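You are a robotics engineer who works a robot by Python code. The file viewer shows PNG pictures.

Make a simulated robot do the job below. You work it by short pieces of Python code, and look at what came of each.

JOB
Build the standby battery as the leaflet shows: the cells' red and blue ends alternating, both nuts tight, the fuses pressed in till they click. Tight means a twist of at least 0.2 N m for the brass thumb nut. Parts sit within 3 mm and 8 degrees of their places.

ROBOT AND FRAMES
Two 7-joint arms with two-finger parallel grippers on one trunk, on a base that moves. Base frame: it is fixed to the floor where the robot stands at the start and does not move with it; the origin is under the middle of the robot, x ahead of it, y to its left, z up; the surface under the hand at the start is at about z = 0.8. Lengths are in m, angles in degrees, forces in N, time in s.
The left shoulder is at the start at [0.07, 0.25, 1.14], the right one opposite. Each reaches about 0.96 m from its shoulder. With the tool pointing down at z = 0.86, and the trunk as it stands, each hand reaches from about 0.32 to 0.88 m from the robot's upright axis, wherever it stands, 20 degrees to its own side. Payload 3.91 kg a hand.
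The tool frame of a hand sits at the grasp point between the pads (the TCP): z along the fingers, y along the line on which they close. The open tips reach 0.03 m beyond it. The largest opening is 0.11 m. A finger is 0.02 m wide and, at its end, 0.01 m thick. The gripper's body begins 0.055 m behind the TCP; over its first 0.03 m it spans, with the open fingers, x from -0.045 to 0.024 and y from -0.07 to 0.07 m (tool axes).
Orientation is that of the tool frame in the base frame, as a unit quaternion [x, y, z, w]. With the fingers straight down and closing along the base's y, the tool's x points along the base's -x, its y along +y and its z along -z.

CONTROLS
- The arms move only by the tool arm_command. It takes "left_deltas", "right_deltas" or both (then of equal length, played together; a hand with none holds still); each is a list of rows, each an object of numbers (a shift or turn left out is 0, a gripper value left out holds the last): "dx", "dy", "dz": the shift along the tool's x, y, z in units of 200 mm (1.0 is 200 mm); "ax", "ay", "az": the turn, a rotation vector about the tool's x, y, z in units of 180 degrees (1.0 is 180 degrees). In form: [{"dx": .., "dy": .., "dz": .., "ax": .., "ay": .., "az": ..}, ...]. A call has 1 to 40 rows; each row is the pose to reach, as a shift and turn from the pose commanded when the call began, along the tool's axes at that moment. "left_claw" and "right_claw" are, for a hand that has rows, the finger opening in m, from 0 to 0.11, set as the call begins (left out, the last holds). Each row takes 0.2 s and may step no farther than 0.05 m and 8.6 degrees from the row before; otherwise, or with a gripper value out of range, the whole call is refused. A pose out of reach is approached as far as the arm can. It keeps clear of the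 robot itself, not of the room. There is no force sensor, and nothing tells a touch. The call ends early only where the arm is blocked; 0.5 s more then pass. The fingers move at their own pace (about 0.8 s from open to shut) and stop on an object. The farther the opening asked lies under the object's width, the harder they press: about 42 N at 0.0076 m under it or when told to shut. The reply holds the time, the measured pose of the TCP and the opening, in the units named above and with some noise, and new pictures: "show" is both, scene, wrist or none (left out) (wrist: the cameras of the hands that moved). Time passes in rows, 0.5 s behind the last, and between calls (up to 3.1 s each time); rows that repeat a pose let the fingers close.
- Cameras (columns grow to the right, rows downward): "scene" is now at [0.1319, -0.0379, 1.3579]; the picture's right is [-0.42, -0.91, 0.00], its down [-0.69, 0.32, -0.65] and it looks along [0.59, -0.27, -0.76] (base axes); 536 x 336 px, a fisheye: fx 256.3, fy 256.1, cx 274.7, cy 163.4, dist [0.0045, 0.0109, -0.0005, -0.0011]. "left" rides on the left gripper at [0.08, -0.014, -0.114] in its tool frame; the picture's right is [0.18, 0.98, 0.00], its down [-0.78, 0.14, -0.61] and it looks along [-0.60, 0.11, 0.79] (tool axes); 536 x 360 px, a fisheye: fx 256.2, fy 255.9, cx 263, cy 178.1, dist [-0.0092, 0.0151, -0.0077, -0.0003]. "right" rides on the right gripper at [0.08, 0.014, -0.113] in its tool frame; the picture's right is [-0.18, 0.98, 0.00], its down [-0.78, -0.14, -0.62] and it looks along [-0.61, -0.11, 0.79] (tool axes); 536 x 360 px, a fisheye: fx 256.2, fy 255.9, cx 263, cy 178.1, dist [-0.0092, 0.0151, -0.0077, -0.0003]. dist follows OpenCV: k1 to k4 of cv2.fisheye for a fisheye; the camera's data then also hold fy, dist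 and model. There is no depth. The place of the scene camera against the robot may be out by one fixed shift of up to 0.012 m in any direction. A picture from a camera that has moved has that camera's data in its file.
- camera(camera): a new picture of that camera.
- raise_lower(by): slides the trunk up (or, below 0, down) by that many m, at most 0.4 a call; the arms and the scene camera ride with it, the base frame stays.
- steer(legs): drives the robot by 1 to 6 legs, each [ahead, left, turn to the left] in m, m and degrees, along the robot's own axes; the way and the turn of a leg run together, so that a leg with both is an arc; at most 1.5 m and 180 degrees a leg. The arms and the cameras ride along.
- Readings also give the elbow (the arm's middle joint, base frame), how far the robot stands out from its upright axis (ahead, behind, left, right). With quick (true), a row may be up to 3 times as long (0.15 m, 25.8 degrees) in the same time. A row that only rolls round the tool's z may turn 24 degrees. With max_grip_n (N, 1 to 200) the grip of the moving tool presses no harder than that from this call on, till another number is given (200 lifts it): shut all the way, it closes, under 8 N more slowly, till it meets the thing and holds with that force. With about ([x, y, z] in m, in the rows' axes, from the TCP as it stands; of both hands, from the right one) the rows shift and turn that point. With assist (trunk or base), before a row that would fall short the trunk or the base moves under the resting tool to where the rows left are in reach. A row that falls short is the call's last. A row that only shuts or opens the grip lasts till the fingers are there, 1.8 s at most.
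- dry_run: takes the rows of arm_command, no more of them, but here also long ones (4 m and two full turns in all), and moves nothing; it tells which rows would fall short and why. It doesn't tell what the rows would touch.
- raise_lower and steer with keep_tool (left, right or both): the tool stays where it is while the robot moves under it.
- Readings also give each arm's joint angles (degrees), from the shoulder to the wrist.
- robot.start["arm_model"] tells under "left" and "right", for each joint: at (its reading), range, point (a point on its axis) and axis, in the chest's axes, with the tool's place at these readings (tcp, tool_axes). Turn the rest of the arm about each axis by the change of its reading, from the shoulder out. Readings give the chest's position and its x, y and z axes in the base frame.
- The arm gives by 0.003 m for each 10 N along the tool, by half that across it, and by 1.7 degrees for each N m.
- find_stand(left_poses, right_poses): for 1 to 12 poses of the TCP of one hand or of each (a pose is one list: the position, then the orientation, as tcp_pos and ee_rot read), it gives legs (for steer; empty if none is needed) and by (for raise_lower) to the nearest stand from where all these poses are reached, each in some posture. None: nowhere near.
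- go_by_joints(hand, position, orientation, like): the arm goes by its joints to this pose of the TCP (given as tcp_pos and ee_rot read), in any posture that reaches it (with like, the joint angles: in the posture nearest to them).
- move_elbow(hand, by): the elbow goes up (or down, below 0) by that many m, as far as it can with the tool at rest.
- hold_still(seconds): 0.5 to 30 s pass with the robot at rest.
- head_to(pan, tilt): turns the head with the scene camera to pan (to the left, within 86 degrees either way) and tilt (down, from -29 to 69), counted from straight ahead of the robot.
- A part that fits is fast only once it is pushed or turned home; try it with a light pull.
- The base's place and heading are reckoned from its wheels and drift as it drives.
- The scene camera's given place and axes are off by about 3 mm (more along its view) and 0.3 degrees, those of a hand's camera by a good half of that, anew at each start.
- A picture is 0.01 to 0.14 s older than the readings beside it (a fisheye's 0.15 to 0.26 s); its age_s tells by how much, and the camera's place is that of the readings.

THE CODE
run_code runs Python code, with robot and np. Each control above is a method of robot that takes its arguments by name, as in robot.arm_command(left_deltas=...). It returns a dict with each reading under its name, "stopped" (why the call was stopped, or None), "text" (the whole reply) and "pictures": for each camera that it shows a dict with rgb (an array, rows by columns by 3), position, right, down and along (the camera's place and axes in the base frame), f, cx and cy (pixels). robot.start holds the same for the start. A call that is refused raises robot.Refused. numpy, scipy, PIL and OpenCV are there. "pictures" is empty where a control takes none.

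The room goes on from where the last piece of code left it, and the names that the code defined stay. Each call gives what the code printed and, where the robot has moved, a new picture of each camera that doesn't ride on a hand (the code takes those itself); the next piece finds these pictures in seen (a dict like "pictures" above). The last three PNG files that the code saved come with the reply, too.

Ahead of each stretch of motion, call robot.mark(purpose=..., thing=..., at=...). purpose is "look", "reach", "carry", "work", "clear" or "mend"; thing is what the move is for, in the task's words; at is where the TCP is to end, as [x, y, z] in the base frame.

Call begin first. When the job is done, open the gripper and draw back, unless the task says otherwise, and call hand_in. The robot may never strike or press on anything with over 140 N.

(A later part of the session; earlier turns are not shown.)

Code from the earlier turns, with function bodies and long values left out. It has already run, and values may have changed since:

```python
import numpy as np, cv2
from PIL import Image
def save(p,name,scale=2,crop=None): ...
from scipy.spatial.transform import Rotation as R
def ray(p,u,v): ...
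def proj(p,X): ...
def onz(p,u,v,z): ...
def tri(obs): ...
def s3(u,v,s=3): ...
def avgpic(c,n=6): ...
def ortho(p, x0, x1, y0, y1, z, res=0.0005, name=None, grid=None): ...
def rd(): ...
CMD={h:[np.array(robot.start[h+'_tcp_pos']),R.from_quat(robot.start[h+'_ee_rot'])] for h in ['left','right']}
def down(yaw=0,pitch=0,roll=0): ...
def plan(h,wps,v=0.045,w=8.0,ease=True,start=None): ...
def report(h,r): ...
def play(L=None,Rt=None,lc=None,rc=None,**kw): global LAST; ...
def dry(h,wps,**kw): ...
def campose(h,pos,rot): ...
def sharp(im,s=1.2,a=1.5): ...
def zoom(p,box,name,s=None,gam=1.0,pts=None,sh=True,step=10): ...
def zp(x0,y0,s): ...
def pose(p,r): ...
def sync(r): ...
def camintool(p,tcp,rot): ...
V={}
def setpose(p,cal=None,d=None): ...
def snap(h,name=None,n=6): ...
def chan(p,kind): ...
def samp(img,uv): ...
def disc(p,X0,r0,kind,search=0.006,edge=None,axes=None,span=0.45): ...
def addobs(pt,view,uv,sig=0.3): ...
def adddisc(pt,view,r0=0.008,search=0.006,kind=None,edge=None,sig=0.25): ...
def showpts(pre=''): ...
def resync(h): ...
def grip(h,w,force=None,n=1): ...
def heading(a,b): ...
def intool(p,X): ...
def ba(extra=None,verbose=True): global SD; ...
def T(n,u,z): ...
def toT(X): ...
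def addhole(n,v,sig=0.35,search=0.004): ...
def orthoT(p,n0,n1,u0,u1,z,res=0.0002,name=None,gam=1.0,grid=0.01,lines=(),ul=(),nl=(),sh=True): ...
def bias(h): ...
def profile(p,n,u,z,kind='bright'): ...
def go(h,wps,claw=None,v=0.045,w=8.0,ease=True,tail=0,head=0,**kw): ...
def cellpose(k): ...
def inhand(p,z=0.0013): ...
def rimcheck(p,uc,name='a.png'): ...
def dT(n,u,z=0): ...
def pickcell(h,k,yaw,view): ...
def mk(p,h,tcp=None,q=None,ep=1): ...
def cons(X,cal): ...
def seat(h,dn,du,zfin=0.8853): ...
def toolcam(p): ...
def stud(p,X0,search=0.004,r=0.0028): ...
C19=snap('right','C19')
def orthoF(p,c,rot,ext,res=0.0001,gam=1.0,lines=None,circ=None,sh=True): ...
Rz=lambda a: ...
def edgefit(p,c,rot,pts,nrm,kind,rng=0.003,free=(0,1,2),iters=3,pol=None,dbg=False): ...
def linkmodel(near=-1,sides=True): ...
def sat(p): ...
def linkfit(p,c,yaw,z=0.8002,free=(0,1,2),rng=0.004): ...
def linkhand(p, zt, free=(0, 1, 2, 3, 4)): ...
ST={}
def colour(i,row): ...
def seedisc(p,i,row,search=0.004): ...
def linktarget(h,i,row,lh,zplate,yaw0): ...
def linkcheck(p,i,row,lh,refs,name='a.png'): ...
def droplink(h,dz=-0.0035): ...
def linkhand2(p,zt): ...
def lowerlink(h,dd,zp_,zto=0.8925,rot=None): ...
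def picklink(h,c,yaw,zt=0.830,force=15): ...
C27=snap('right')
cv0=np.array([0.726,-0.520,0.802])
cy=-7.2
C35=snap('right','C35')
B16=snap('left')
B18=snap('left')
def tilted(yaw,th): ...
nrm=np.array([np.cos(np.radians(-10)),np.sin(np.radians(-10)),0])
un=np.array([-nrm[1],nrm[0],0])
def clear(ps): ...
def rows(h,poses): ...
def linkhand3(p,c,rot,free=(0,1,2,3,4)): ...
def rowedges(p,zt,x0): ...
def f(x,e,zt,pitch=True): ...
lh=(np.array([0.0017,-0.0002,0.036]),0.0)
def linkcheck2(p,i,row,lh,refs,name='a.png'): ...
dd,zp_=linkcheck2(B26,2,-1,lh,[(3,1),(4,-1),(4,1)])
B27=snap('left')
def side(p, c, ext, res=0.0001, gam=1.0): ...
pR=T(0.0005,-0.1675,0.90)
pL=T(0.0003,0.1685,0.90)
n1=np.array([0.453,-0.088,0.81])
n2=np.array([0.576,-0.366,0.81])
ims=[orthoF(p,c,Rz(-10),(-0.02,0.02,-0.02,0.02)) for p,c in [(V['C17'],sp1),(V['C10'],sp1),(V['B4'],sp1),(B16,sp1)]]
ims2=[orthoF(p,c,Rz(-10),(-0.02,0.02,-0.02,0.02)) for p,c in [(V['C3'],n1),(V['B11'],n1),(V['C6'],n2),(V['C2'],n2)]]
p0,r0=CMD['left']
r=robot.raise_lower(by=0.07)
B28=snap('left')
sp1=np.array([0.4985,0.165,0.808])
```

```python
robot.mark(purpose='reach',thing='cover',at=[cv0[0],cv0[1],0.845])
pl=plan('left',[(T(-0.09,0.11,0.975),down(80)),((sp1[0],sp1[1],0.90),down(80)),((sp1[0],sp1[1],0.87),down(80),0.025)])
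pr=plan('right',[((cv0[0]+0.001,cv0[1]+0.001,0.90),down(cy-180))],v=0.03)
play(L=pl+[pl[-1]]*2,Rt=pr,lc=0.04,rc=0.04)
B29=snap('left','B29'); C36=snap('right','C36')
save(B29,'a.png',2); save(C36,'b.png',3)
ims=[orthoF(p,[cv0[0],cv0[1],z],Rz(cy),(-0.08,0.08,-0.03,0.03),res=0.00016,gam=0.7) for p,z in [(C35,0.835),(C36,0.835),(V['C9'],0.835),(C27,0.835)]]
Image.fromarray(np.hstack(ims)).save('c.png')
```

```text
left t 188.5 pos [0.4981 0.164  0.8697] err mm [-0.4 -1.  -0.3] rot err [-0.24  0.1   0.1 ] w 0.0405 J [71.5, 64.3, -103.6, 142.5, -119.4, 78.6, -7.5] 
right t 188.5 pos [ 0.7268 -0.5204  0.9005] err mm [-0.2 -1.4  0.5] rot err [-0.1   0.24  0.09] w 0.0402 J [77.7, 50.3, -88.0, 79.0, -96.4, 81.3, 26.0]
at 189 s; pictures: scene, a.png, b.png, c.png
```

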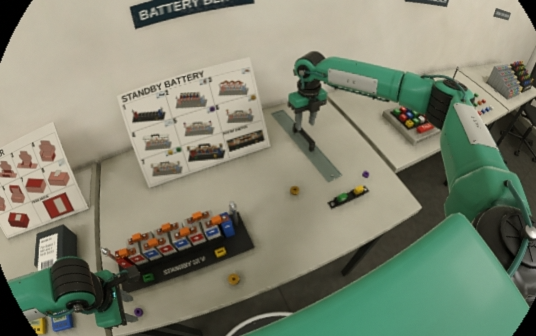

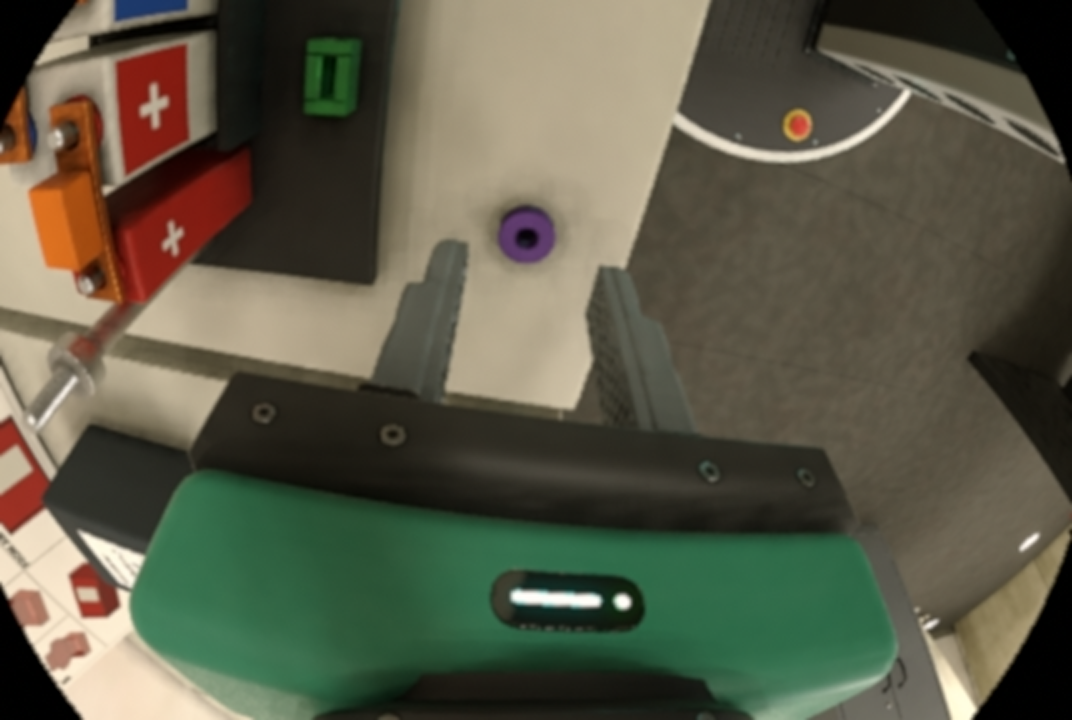

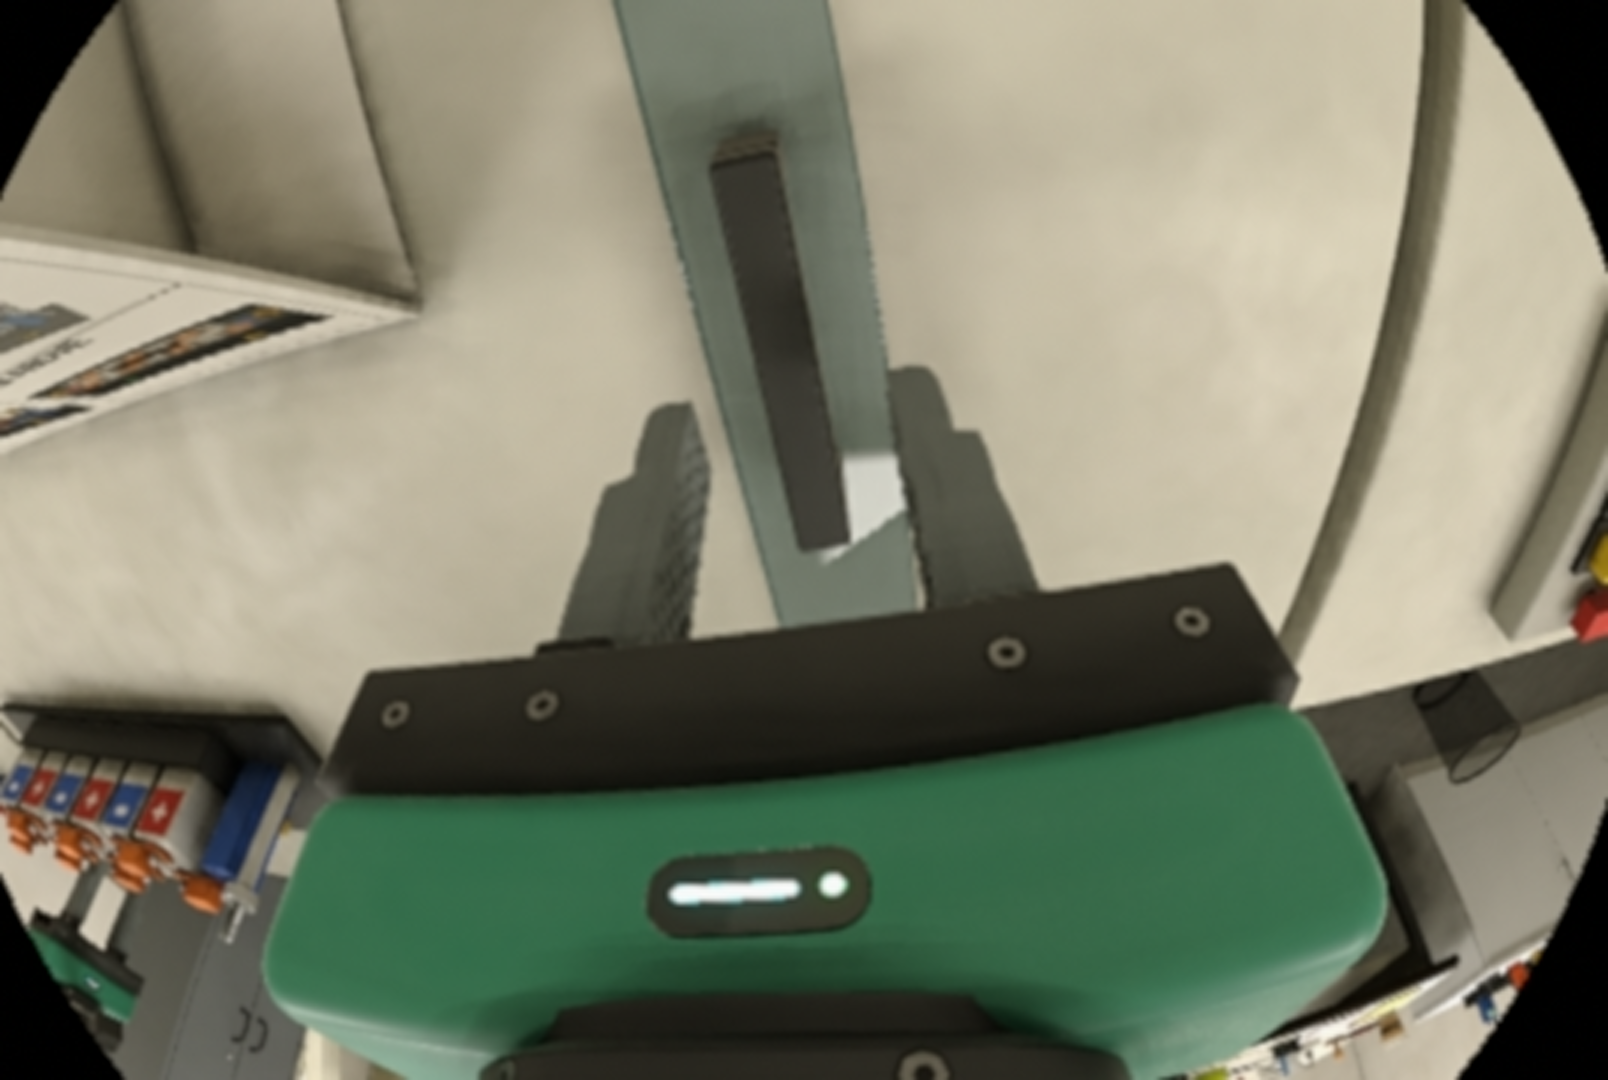

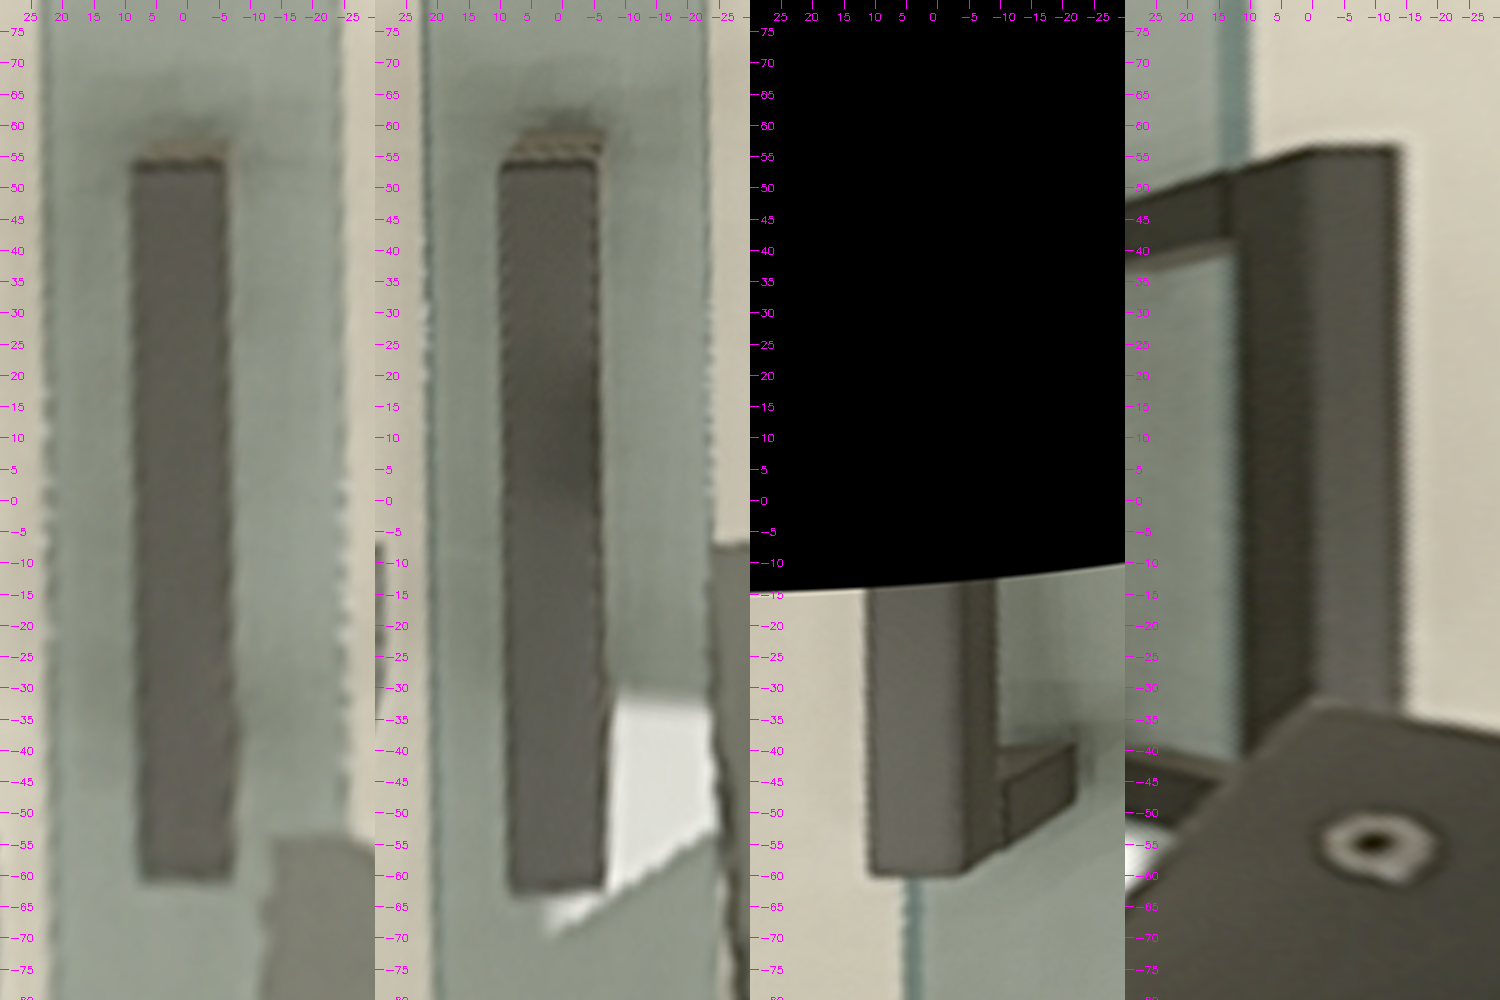

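```python
def handlemodel(xmin=-0.05,ends=(1,-1)):
    P_=[];N_=[]
    for sx in ends:
        for y in np.linspace(-0.005,0.005,8): P_.append((sx*0.057,y,0)); N_.append((sx,0,0))
    for sy in [-1,1]:
        for x in np.linspace(xmin,0.052,25): P_.append((x,sy*0.0073,0)); N_.append((0,sy,0))
    return np.array(P_),np.array(N_)
def platemodel(x0,x1):
    P_=[];N_=[]
    for sy in [-1,1]:
        for x in np.linspace(x0,x1,40): P_.append((x,sy*0.027,0)); N_.append((0,sy,0))
    return np.array(P_),np.array(N_)
c,rot,ex,e,ok=edgefit(C36,[cv0[0]-0.0017,cv0[1]+0.001,0.8407],Rz(cy+0.6),*handlemodel(),'dark',0.002,(0,1,2,3)); print(c,rot.as_euler('zyx',degrees=True),ex,e,ok)
hc=c; hy=rot.as_euler('zyx',degrees=True)[0]
for p,x0,x1 in [(C36,-0.08,0.085),(C35,-0.17,0.09)]:
    c,rot,ex,e,ok=edgefit(p,[hc[0],hc[1],0.802],Rz(hy),*platemodel(x0,x1),'notr',0.003,(1,2,3)); print(c,rot.as_euler('zyx',degrees=True),ex,e,ok)
def hole(p,X0,r,search=0.004):
    X,rad,e=disc(p,X0,r,'dark',search,span=0.45); return X,rad,e
for p in [B29,B28,B16,V['C16']]:
    for z in [0.808]:
        X,rad,e=hole(p,[sp1[0],sp1[1],z],0.0043); print(X.round(4),rad,e)
X,rad,e=disc(B29,sp1,0.0105,'purple',0.004,'notg'); print(X,rad,e)
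Image.fromarray(np.hstack([side(B29,sp1,(-0.03,0.03,-0.02,0.02)),side(V['C5'],np.array([0.4905,-0.59,0.808]),(-0.03,0.03,-0.02,0.02)),side(V['C8'],np.array([0.578,-0.368,0.808]),(-0.03,0.03,-0.02,0.02)),side(C19,np.array([0.578,-0.368,0.808]),(-0.03,0.03,-0.02,0.02))])).save('a.png')
```

```text
[ 0.72501213 -0.5186953   0.8407    ] [-6.40466685  0.         -0.        ] [0.00058517 0.        ] 0.00010281113676403989 1.0
[ 0.72502628 -0.51856915  0.802     ] [-6.56268349  0.         -0.        ] [0.00027131 0.        ] 8.168205734298333e-05 0.825
[ 0.72495775 -0.51917989  0.802     ] [-6.68111814  0.         -0.        ] [0.00029031 0.        ] 0.0001166657146463671 0.8125
[0.4989 0.1624 0.808 ] 0.004156026629749591 8.73987211119755e-05
[0.5005 0.1639 0.808 ] 0.0032801399864057475 0.00017479844012743503
[0.499  0.1645 0.808 ] 0.003935086967410569 8.601054229631839e-05
[0.4994 0.1649 0.808 ] 0.004000734309133805 4.5245439678540285e-05
[0.49897739 0.16092007 0.808     ] 0.011483128951064634 0.0003302974863885165
at 189 s; pictures: a.png
```

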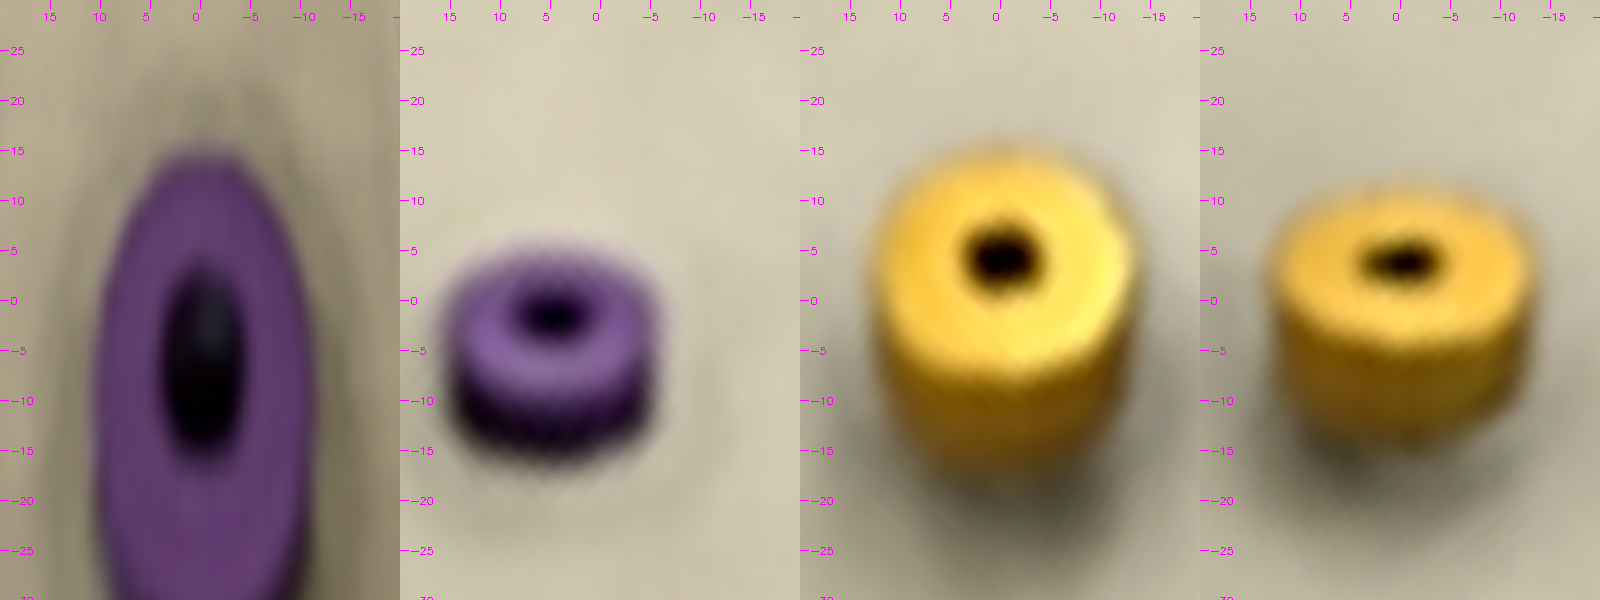

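```python
sp,rad,e=hole(B29,[sp1[0],sp1[1],0.807],0.0043)
bl=bias('left'); bl[2]=0; br=bias('right'); br[2]=0
tl=np.array([sp[0],sp[1],0.830])-bl; tr_=np.array([0.7250,-0.5186,0.840])-br; ryc=down(-6.56-180)
robot.mark(purpose='reach',thing='cover',at=tr_.tolist())
pl=plan('left',[(tl+[0,0,0.015],down(80),0.02),(tl,down(80),0.010)]); pr=plan('right',[(tr_+[0,0,0.02],ryc,0.025),(tr_,ryc,0.015)])
play(L=pl,Rt=pr)
grip('right',0.0,force=40)
robot.mark(purpose='reach',thing='spacer',at=tl.tolist())
grip('left',0.0,force=15)
B30=snap('left'); C37=snap('right')
zoom(B30,(200,80,330,190),'a.png',7); zoom(C37,(150,0,380,220),'b.png',5)
tc=toolcam(B30); print(hole(tc,[0,0,0.023],0.0043))
```

```text
left t 189.8 pos [0.4982 0.1631 0.8298] err mm [-1.1 -0.7 -0.2] rot err [-0.24  0.1   0.1 ] w 0.0405 J [68.0, 62.4, -106.9, 138.8, -125.1, 75.1, -6.9] 
right t 189.8 pos [ 0.7252 -0.5181  0.8391] err mm [ 0.  -0.9 -0.9] rot err [-0.09  0.35 -0.32] w 0.0402 J [72.9, 48.5, -89.0, 75.9, -98.3, 76.0, 24.9] 
right t 190.4 pos [ 0.7252 -0.5176  0.8394] err mm [ 0.  -0.4 -0.6] rot err [ 0.02  0.34 -0.32] w 0.0158 J [72.9, 48.4, -89.0, 75.9, -98.3, 76.0, 24.8] 
left t 192.4 pos [0.4981 0.1623 0.8308] err mm [-1.2 -1.5  0.8] rot err [-0.24  0.1   0.02] w 0.0208 J [68.0, 62.4, -106.7, 138.6, -124.8, 74.9, -7.2] 
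a.png origin 200 80 scale 7
b.png origin 150 0 scale 5
(array([-0.00145189, -0.00017153,  0.023     ]), np.float64(0.004408986687723828), np.float64(4.890365761660905e-05))
at 192 s; pictures: scene, a.png, b.png
```

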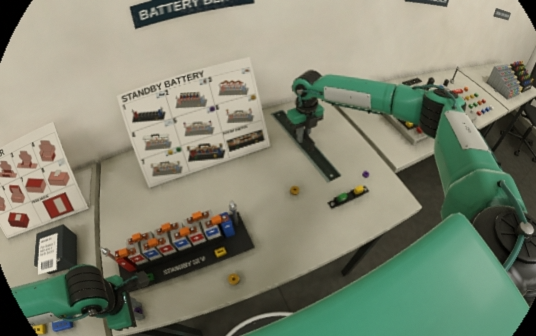

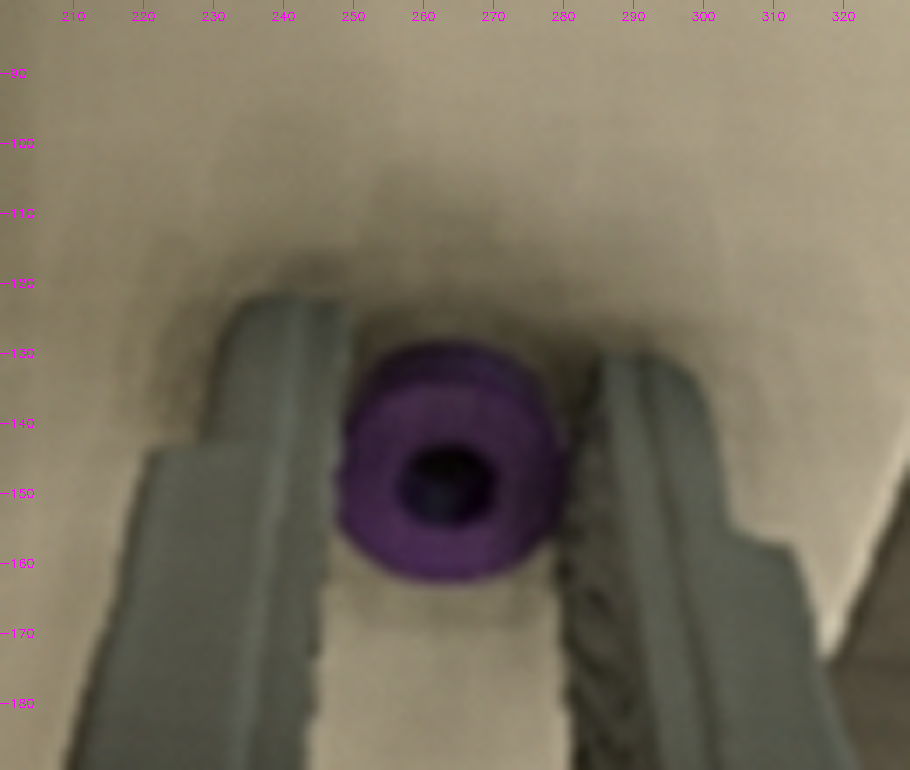

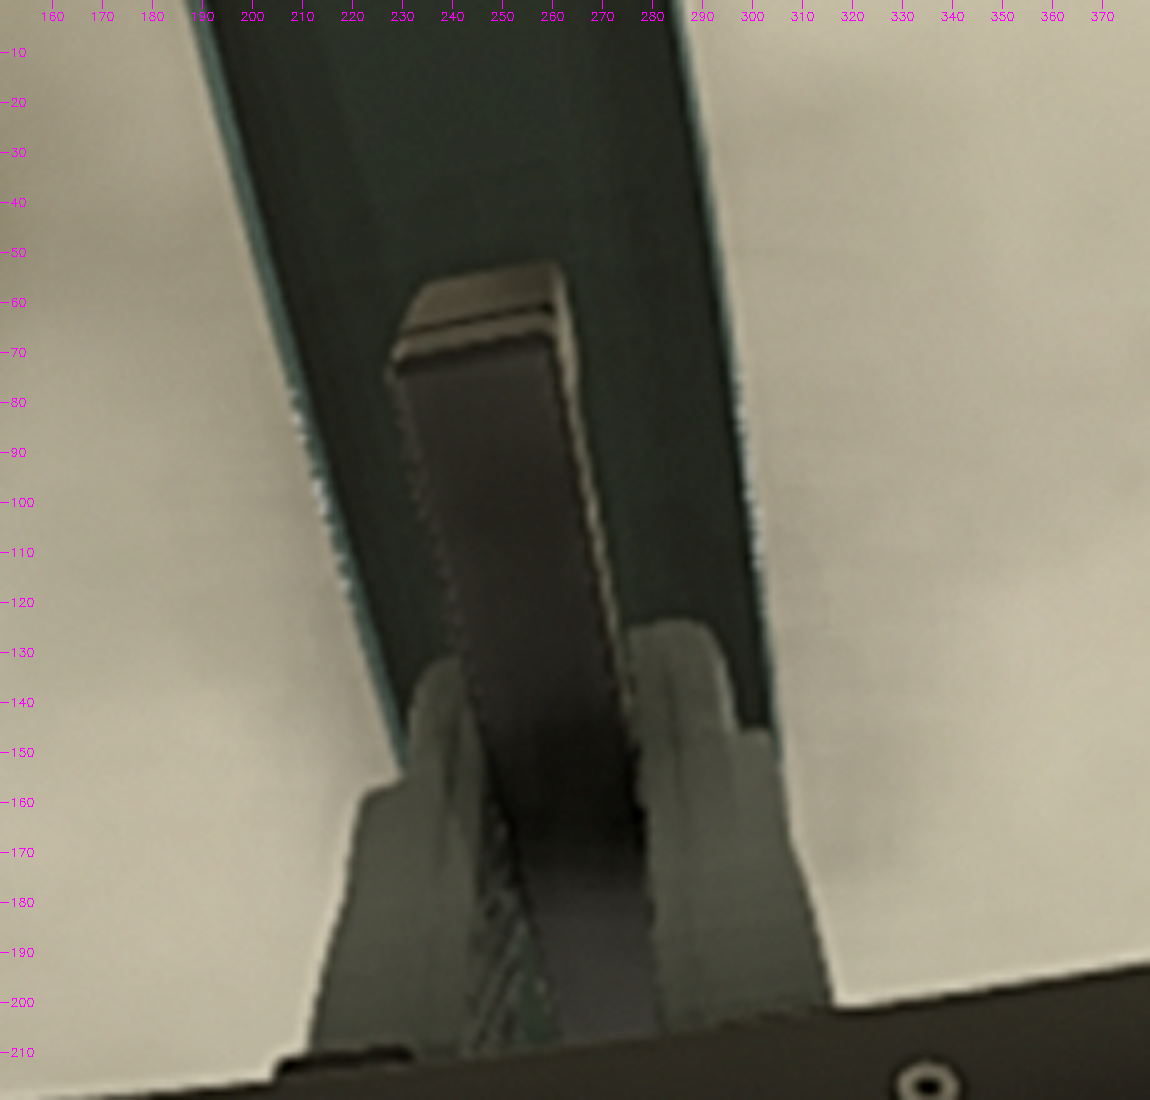

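```python
tc=toolcam(C37)
c,rot,ex,e,ok=edgefit(tc,[0,0,0.038],R.identity(),*platemodel(0.0,0.085),'notr',0.003,(1,2,3)); print(c,rot.as_euler('zyx',degrees=True),ex,e,ok)
im=orthoF(tc,[0,0,-0.001],R.identity(),(0.03,0.07,-0.02,0.02),res=0.00005,gam=0.6); Image.fromarray(im).save('c.png')
CV=dict(c=np.array([0.0,c[1],0.038]),a=rot.as_euler('zyx',degrees=True)[0])
rt=down(-100)*R.from_euler('z',-CV['a'],degrees=True)
tg=T(0.0008,0.0005,0.9355)-rt.apply(CV['c'])   # plate's top at 0.9355
p0,r0=CMD['right']
wr=[(p0+[0,0,0.03],r0,0.02),((0.64,-0.48,0.96),down(-178)),((0.60,-0.27,1.005),down(-128)),(T(0.003,-0.03,1.0),down(-102)),(tg+[0,0,0.018],rt,0.03),(tg,rt,0.012)]
pr=plan('right',wr,w=7)
m=1
for p,r in pr:
    C=p+r.apply([[0.186,0.027,0.038],[0.186,-0.027,0.038],[0.1,0,-0.12]]); d=C-[0.842,0,0.8]; m=min(m,np.maximum((d[:,2]*0.68-d@nrm)*0.83,-d@un-0.42).min())
print('leaflet',m,len(pr)); r=dry('right',wr,w=7)
p0,r0=CMD['left']
pl=plan('left',[(p0+[0,0,0.04],r0,0.02),(p0+[0.02,0.015,0.10],r0,0.03),(T(-0.085,0.2,0.962),r0,0.025)])
robot.mark(purpose='carry',thing='cover',at=(tg-[0,0,0.029]).tolist())
play(L=pl,Rt=pr+[pr[-1]]*2)
B31=snap('left'); C38=snap('right'); save(B31,'a.png',3); save(C38,'b.png',3)
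```

```text
[ 1.89684454e-10 -2.42976146e-04  3.80000000e-02] [-0.04446254  0.         -0.        ] [-0.00017281  0.        ] 0.00014596059799160786 1.0
leaflet 0.022869045467956484 21
21 every row is in reach
left t 197.8 pos [0.5552 0.1984 0.962 ] err mm [ 0.4 -1.9  0. ] rot err [-0.24  0.1   0.02] w 0.0208 J [84.6, 72.1, -94.9, 139.8, -98.7, 84.6, -21.5] 
right t 197.8 pos [ 0.6048 -0.011   0.9741] err mm [-0.1  0.1  0.6] rot err [-0.07  0.09 -0.1 ] w 0.0159 J [84.2, 7.0, -90.0, 102.5, -96.0, 90.5, 5.3]
at 198 s; pictures: scene, c.png, a.png, b.png
```

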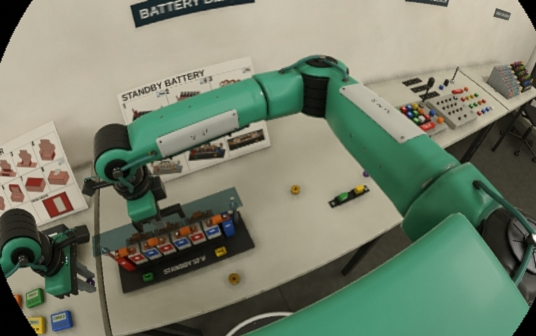

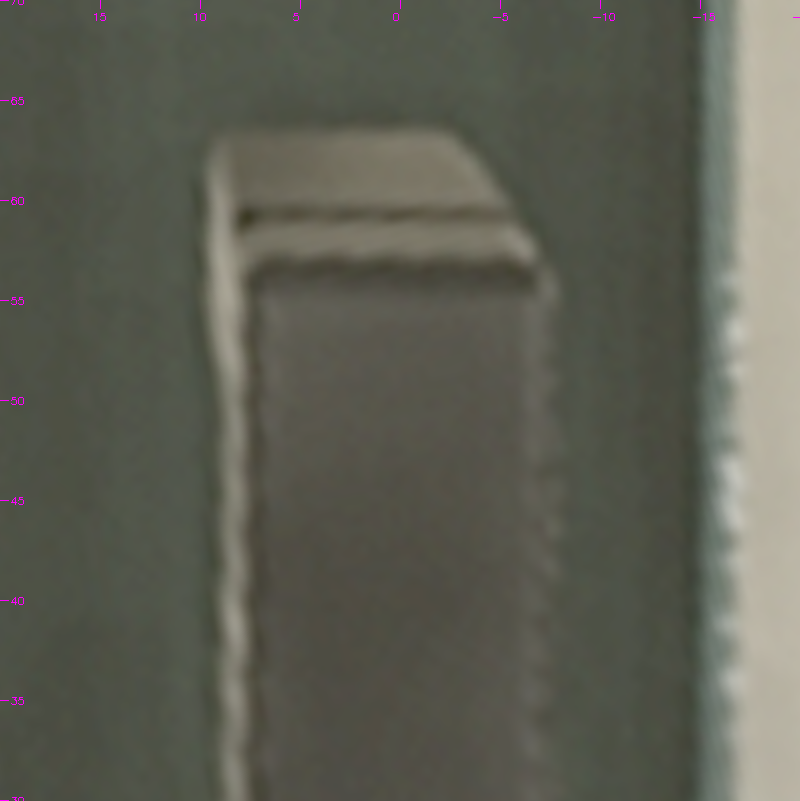

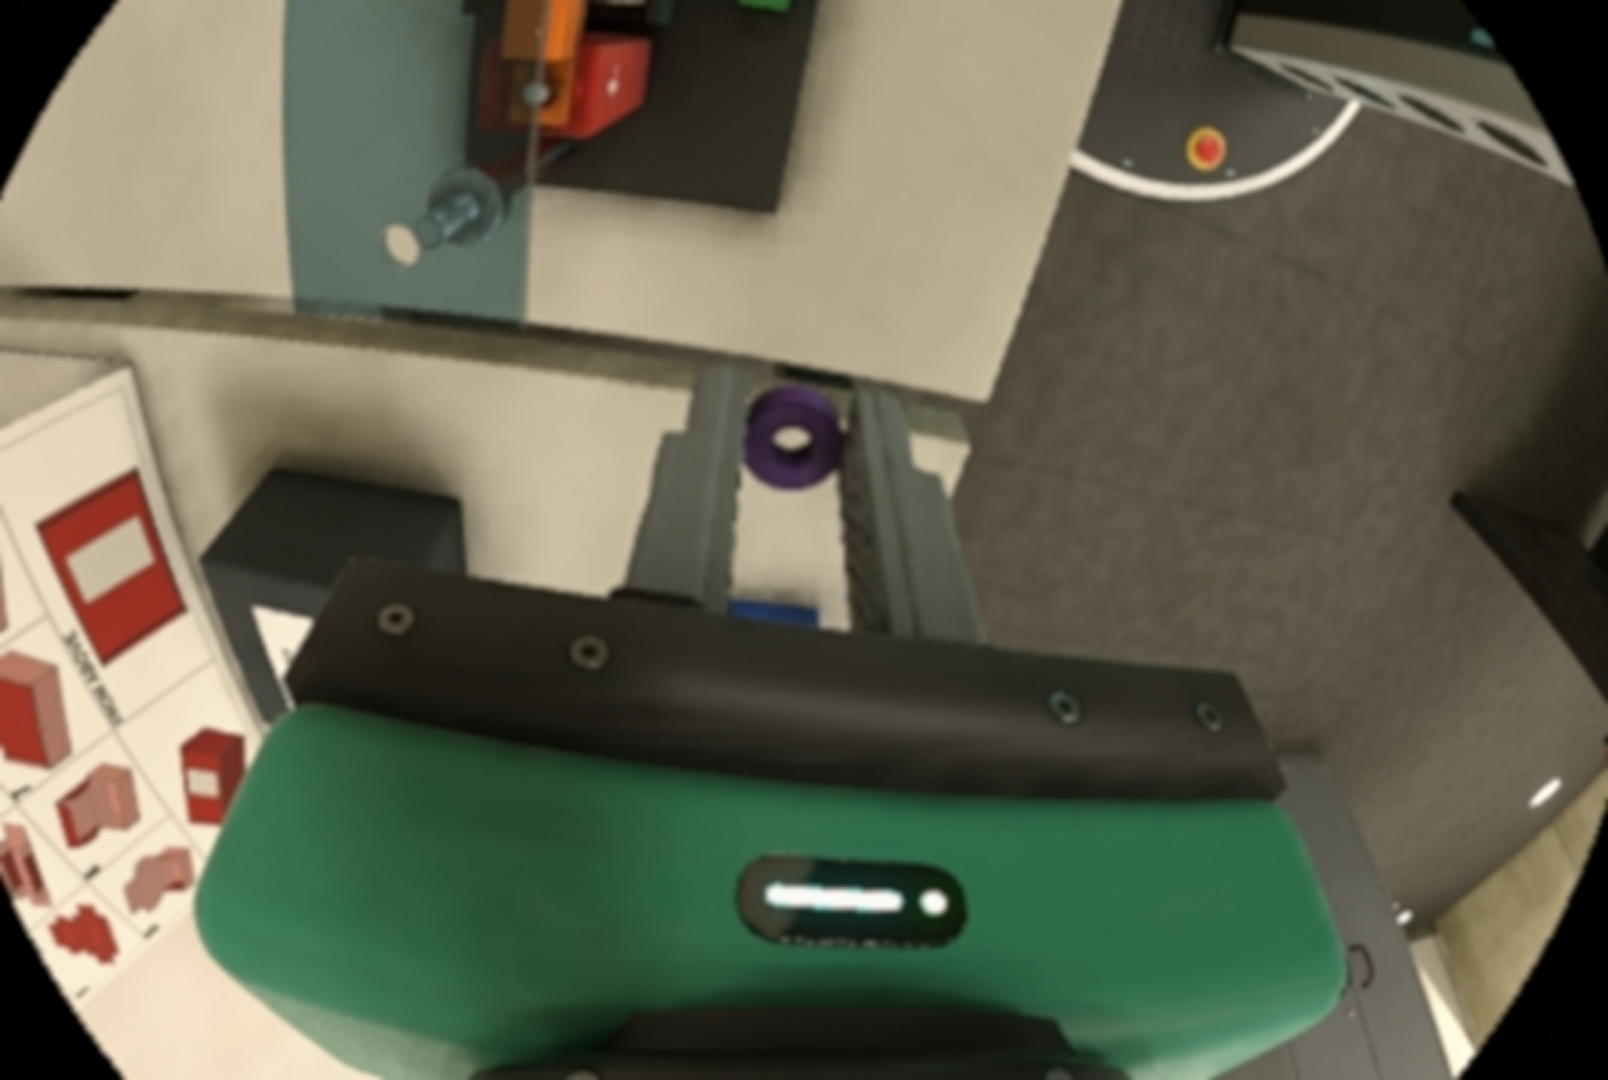

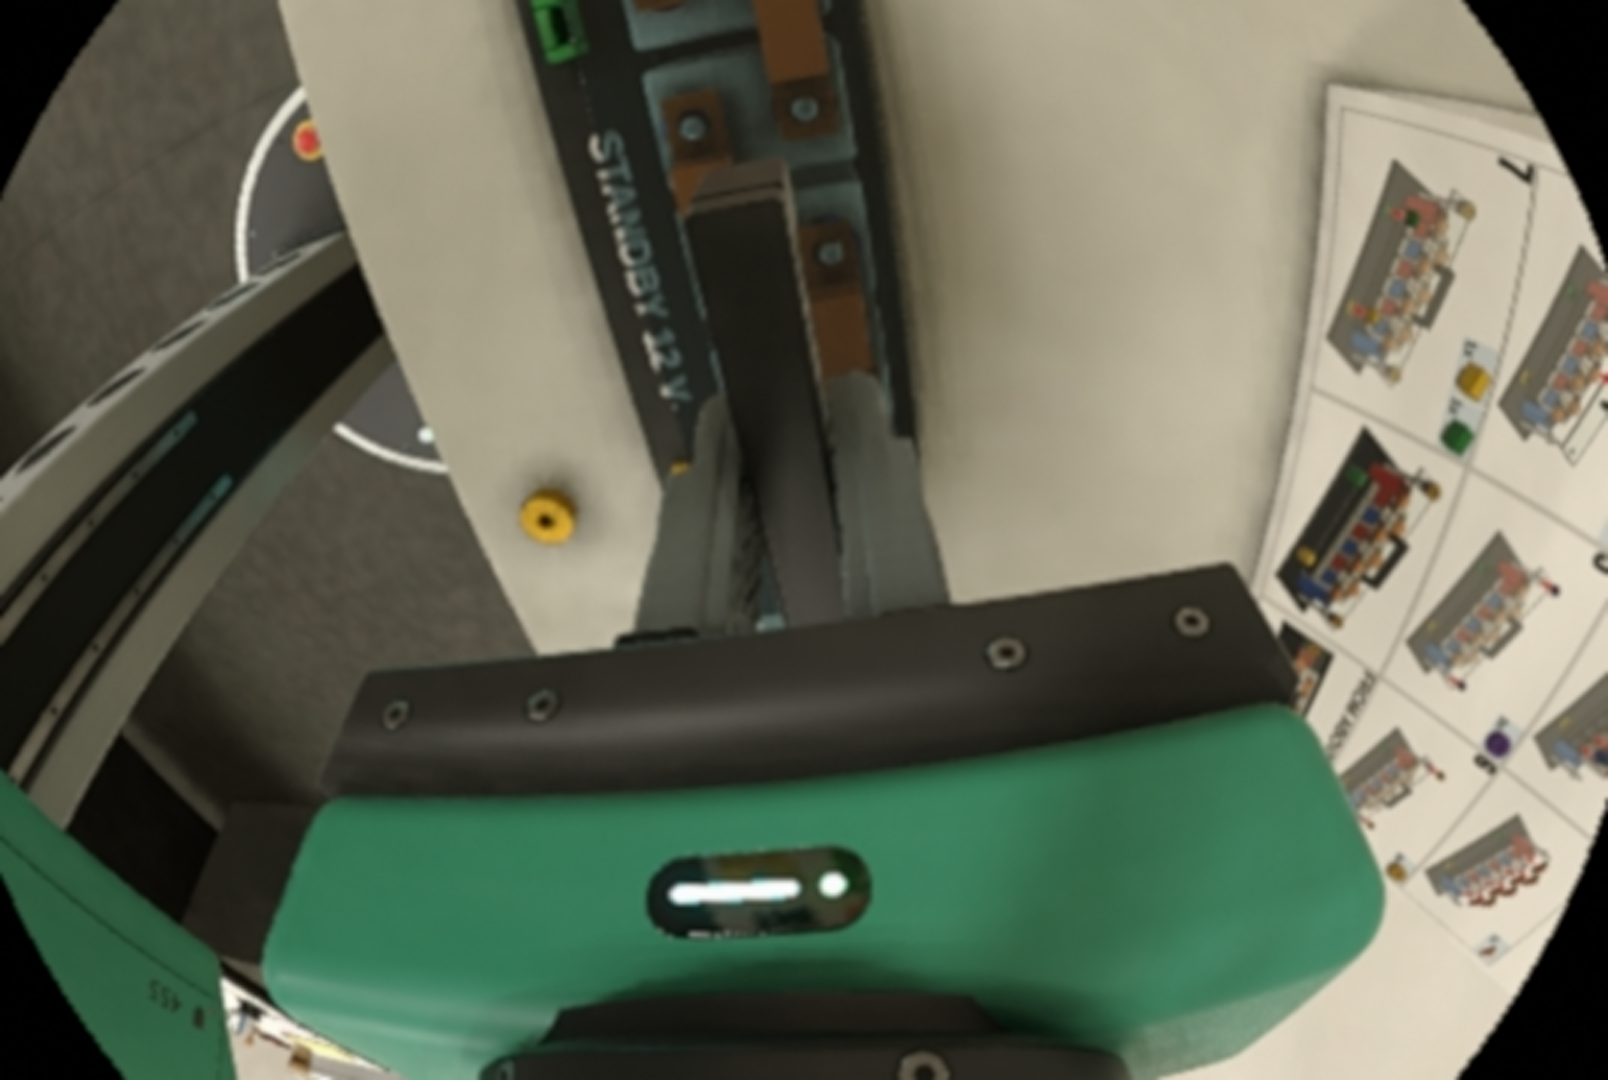

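```python
save(B31,'a.png',2); zoom(B31,(90,30,210,130),'b.png',8,0.8); save(C38,'c.png',2)
```

```text
b.png origin 90 30 scale 8
at 198 s; pictures: a.png, b.png, c.png
```

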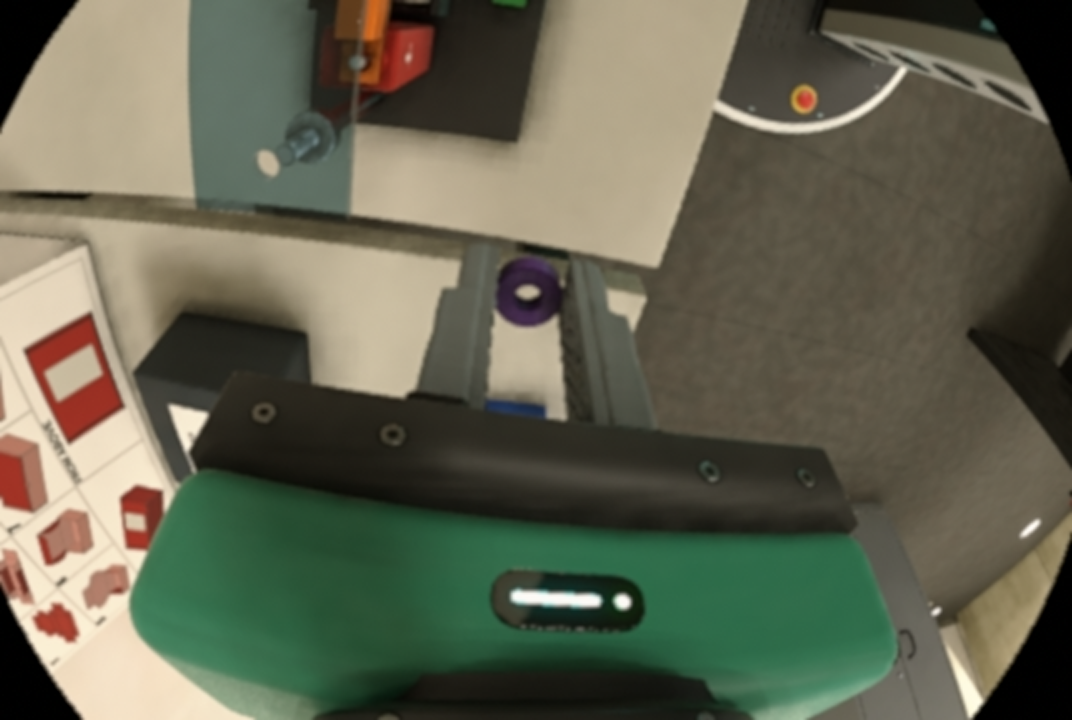

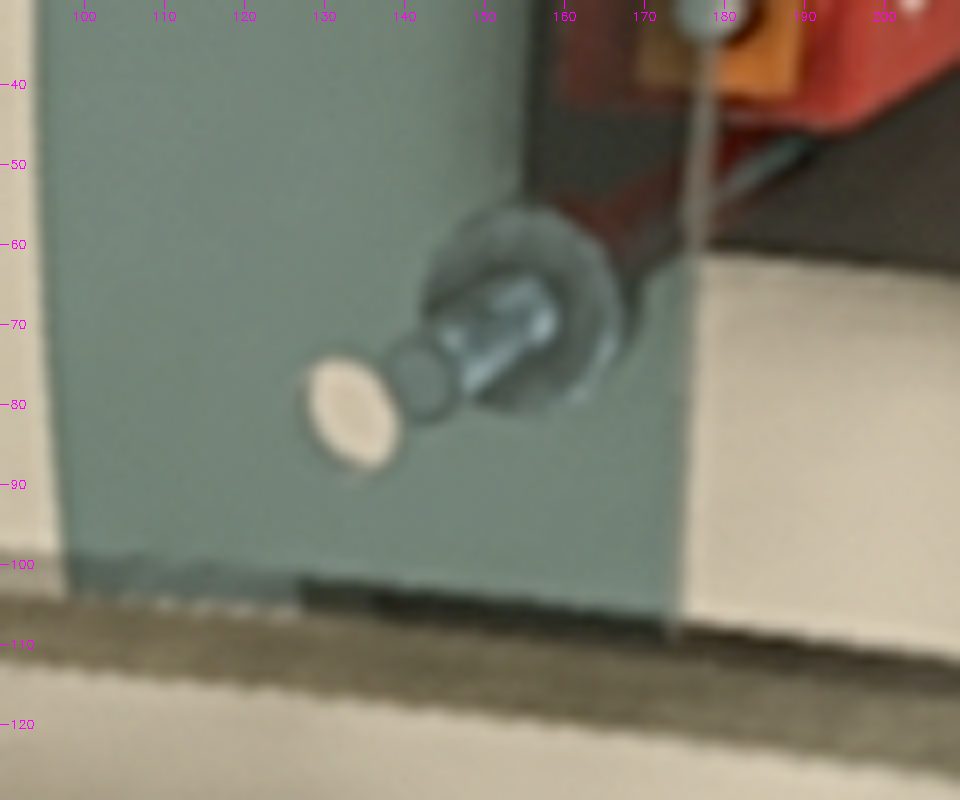

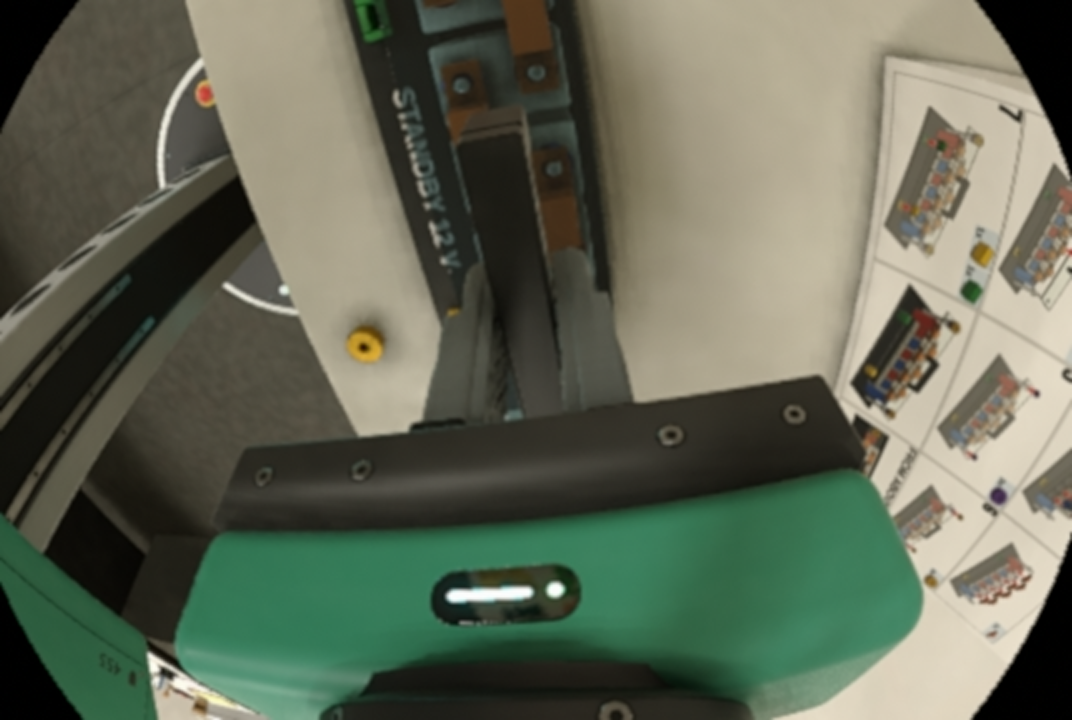

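```python
p=B31
Xh=onz(p,133.6,81,0.9335); Xt=onz(p,142.3,77,0.925); Xc=onz(p,154.7,68,0.902)
print(toT(Xh),toT(Xt),toT(Xc))
a=orthoT(p,-0.035,0.035,0.135,0.205,0.9335,0.00012,ul=(0.1685,),nl=(0.0,))
b=orthoT(p,-0.035,0.035,0.135,0.205,0.925,0.00012,ul=(0.1685,),nl=(0.0,))
c=orthoT(p,-0.035,0.035,0.135,0.205,0.902,0.00012,ul=(0.1685,),nl=(0.0,))
Image.fromarray(np.hstack([a,b,c])).save('a.png')
S=snap('scene')
save(S,'b.png',2)
print(S['position'], proj(S,T(0,-0.1675,0.925)), proj(S,T(0,0.1685,0.925)))
```

```text
[0.00213442 0.1671885  0.9335    ] [-6.42980035e-05  1.67020401e-01  9.25000000e-01] [4.64002256e-04 1.66988780e-01 9.02000000e-01]
[ 0.26980857 -0.07592607  1.41379611] [232.22140385 200.05187793] [100.39345694 246.31501642]
at 198 s; pictures: a.png, b.png
```

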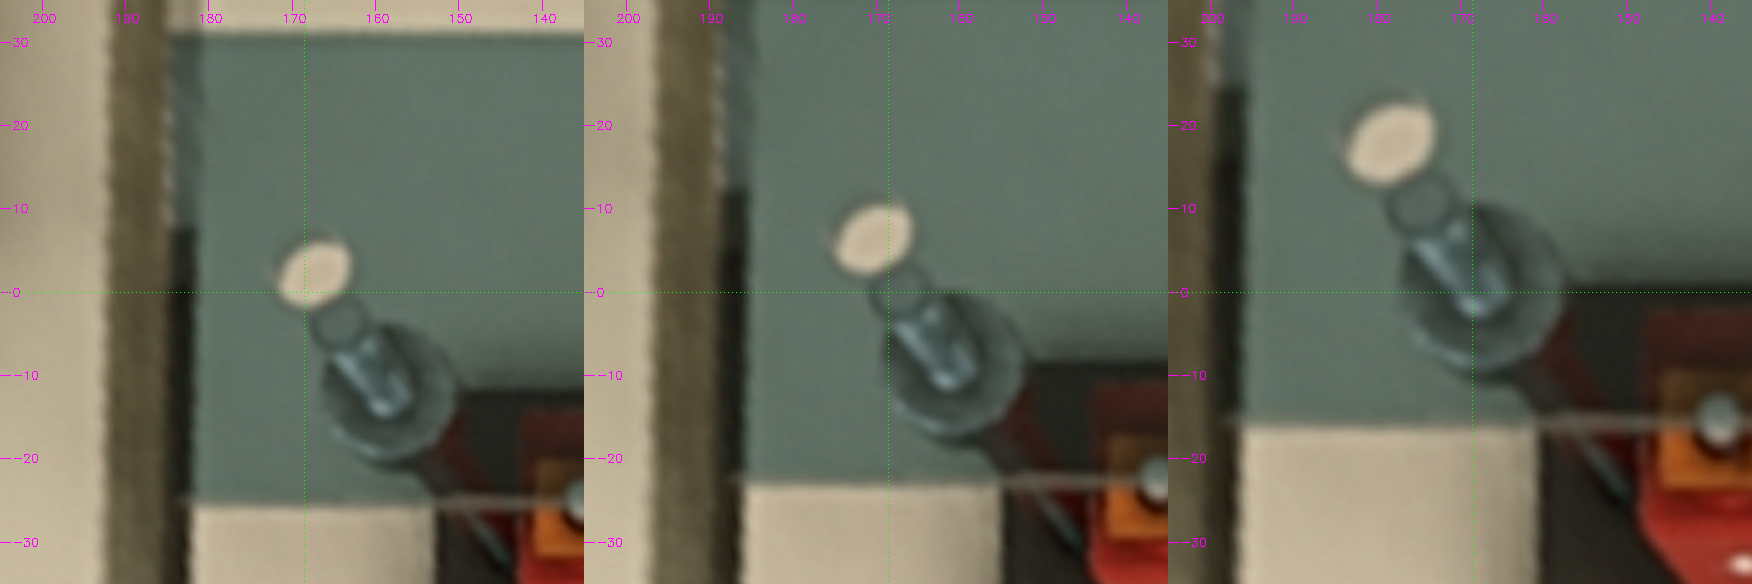

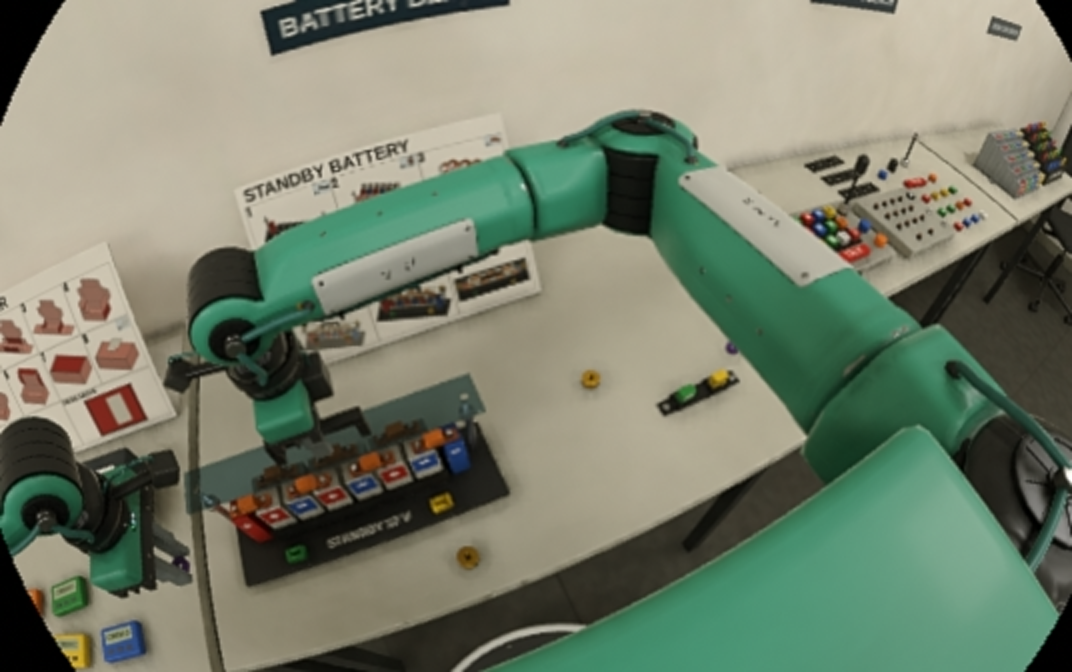

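```python
p=C38
print(p['tcp'],toT(p['tcp']),toT(CMD['right'][0]))
for k in [(2,-1),(2,1),(3,1),(3,-1),(1,1),(1,-1)]:
    s=ST[k]; X0=T(s[0],s[1],0.8945)
    print(k,np.round(s,4),proj(p,X0))
a=orthoT(p,-0.045,0.045,-0.03,0.13,0.8945,0.00015,gam=0.7,ul=[ST[k][1] for k in [(2,-1),(3,1),(1,1)]],nl=[ST[(2,1)][0],ST[(2,-1)][0]],name='a.png')
b=orthoT(p,-0.045,0.045,-0.03,0.13,0.9355,0.00015,gam=0.7,nl=(0.027,-0.027),name='b.png')
zoom(S,(205,175,260,235),'c.png',12,0.8,pts=[T(0,-0.1675,0.925),T(0,-0.1675,0.902),T(0,-0.1675,0.9335)])
```

```text
[ 0.6048 -0.011   0.9741] [9.08790735e-04 5.84495283e-04 9.74100000e-01] [1.04297607e-03 4.99811446e-04 9.73500000e-01]
(2, -1) [-0.0133  0.0606] [230.87031127  43.91660433]
(2, 1) [0.0146 0.0605] [268.26531636  37.02091141]
(3, 1) [0.0146 0.0213] [276.86063965  85.3157585 ]
(3, -1) [-0.0132  0.0213] [241.90639563  91.33166914]
(1, 1) [0.0145 0.1004] [258.12227453 -14.35342431]
(1, -1) [-0.0134  0.1003] [219.10190347  -6.21098384]
c.png origin 205 175 scale 12
at 198 s; pictures: a.png, b.png, c.png
```

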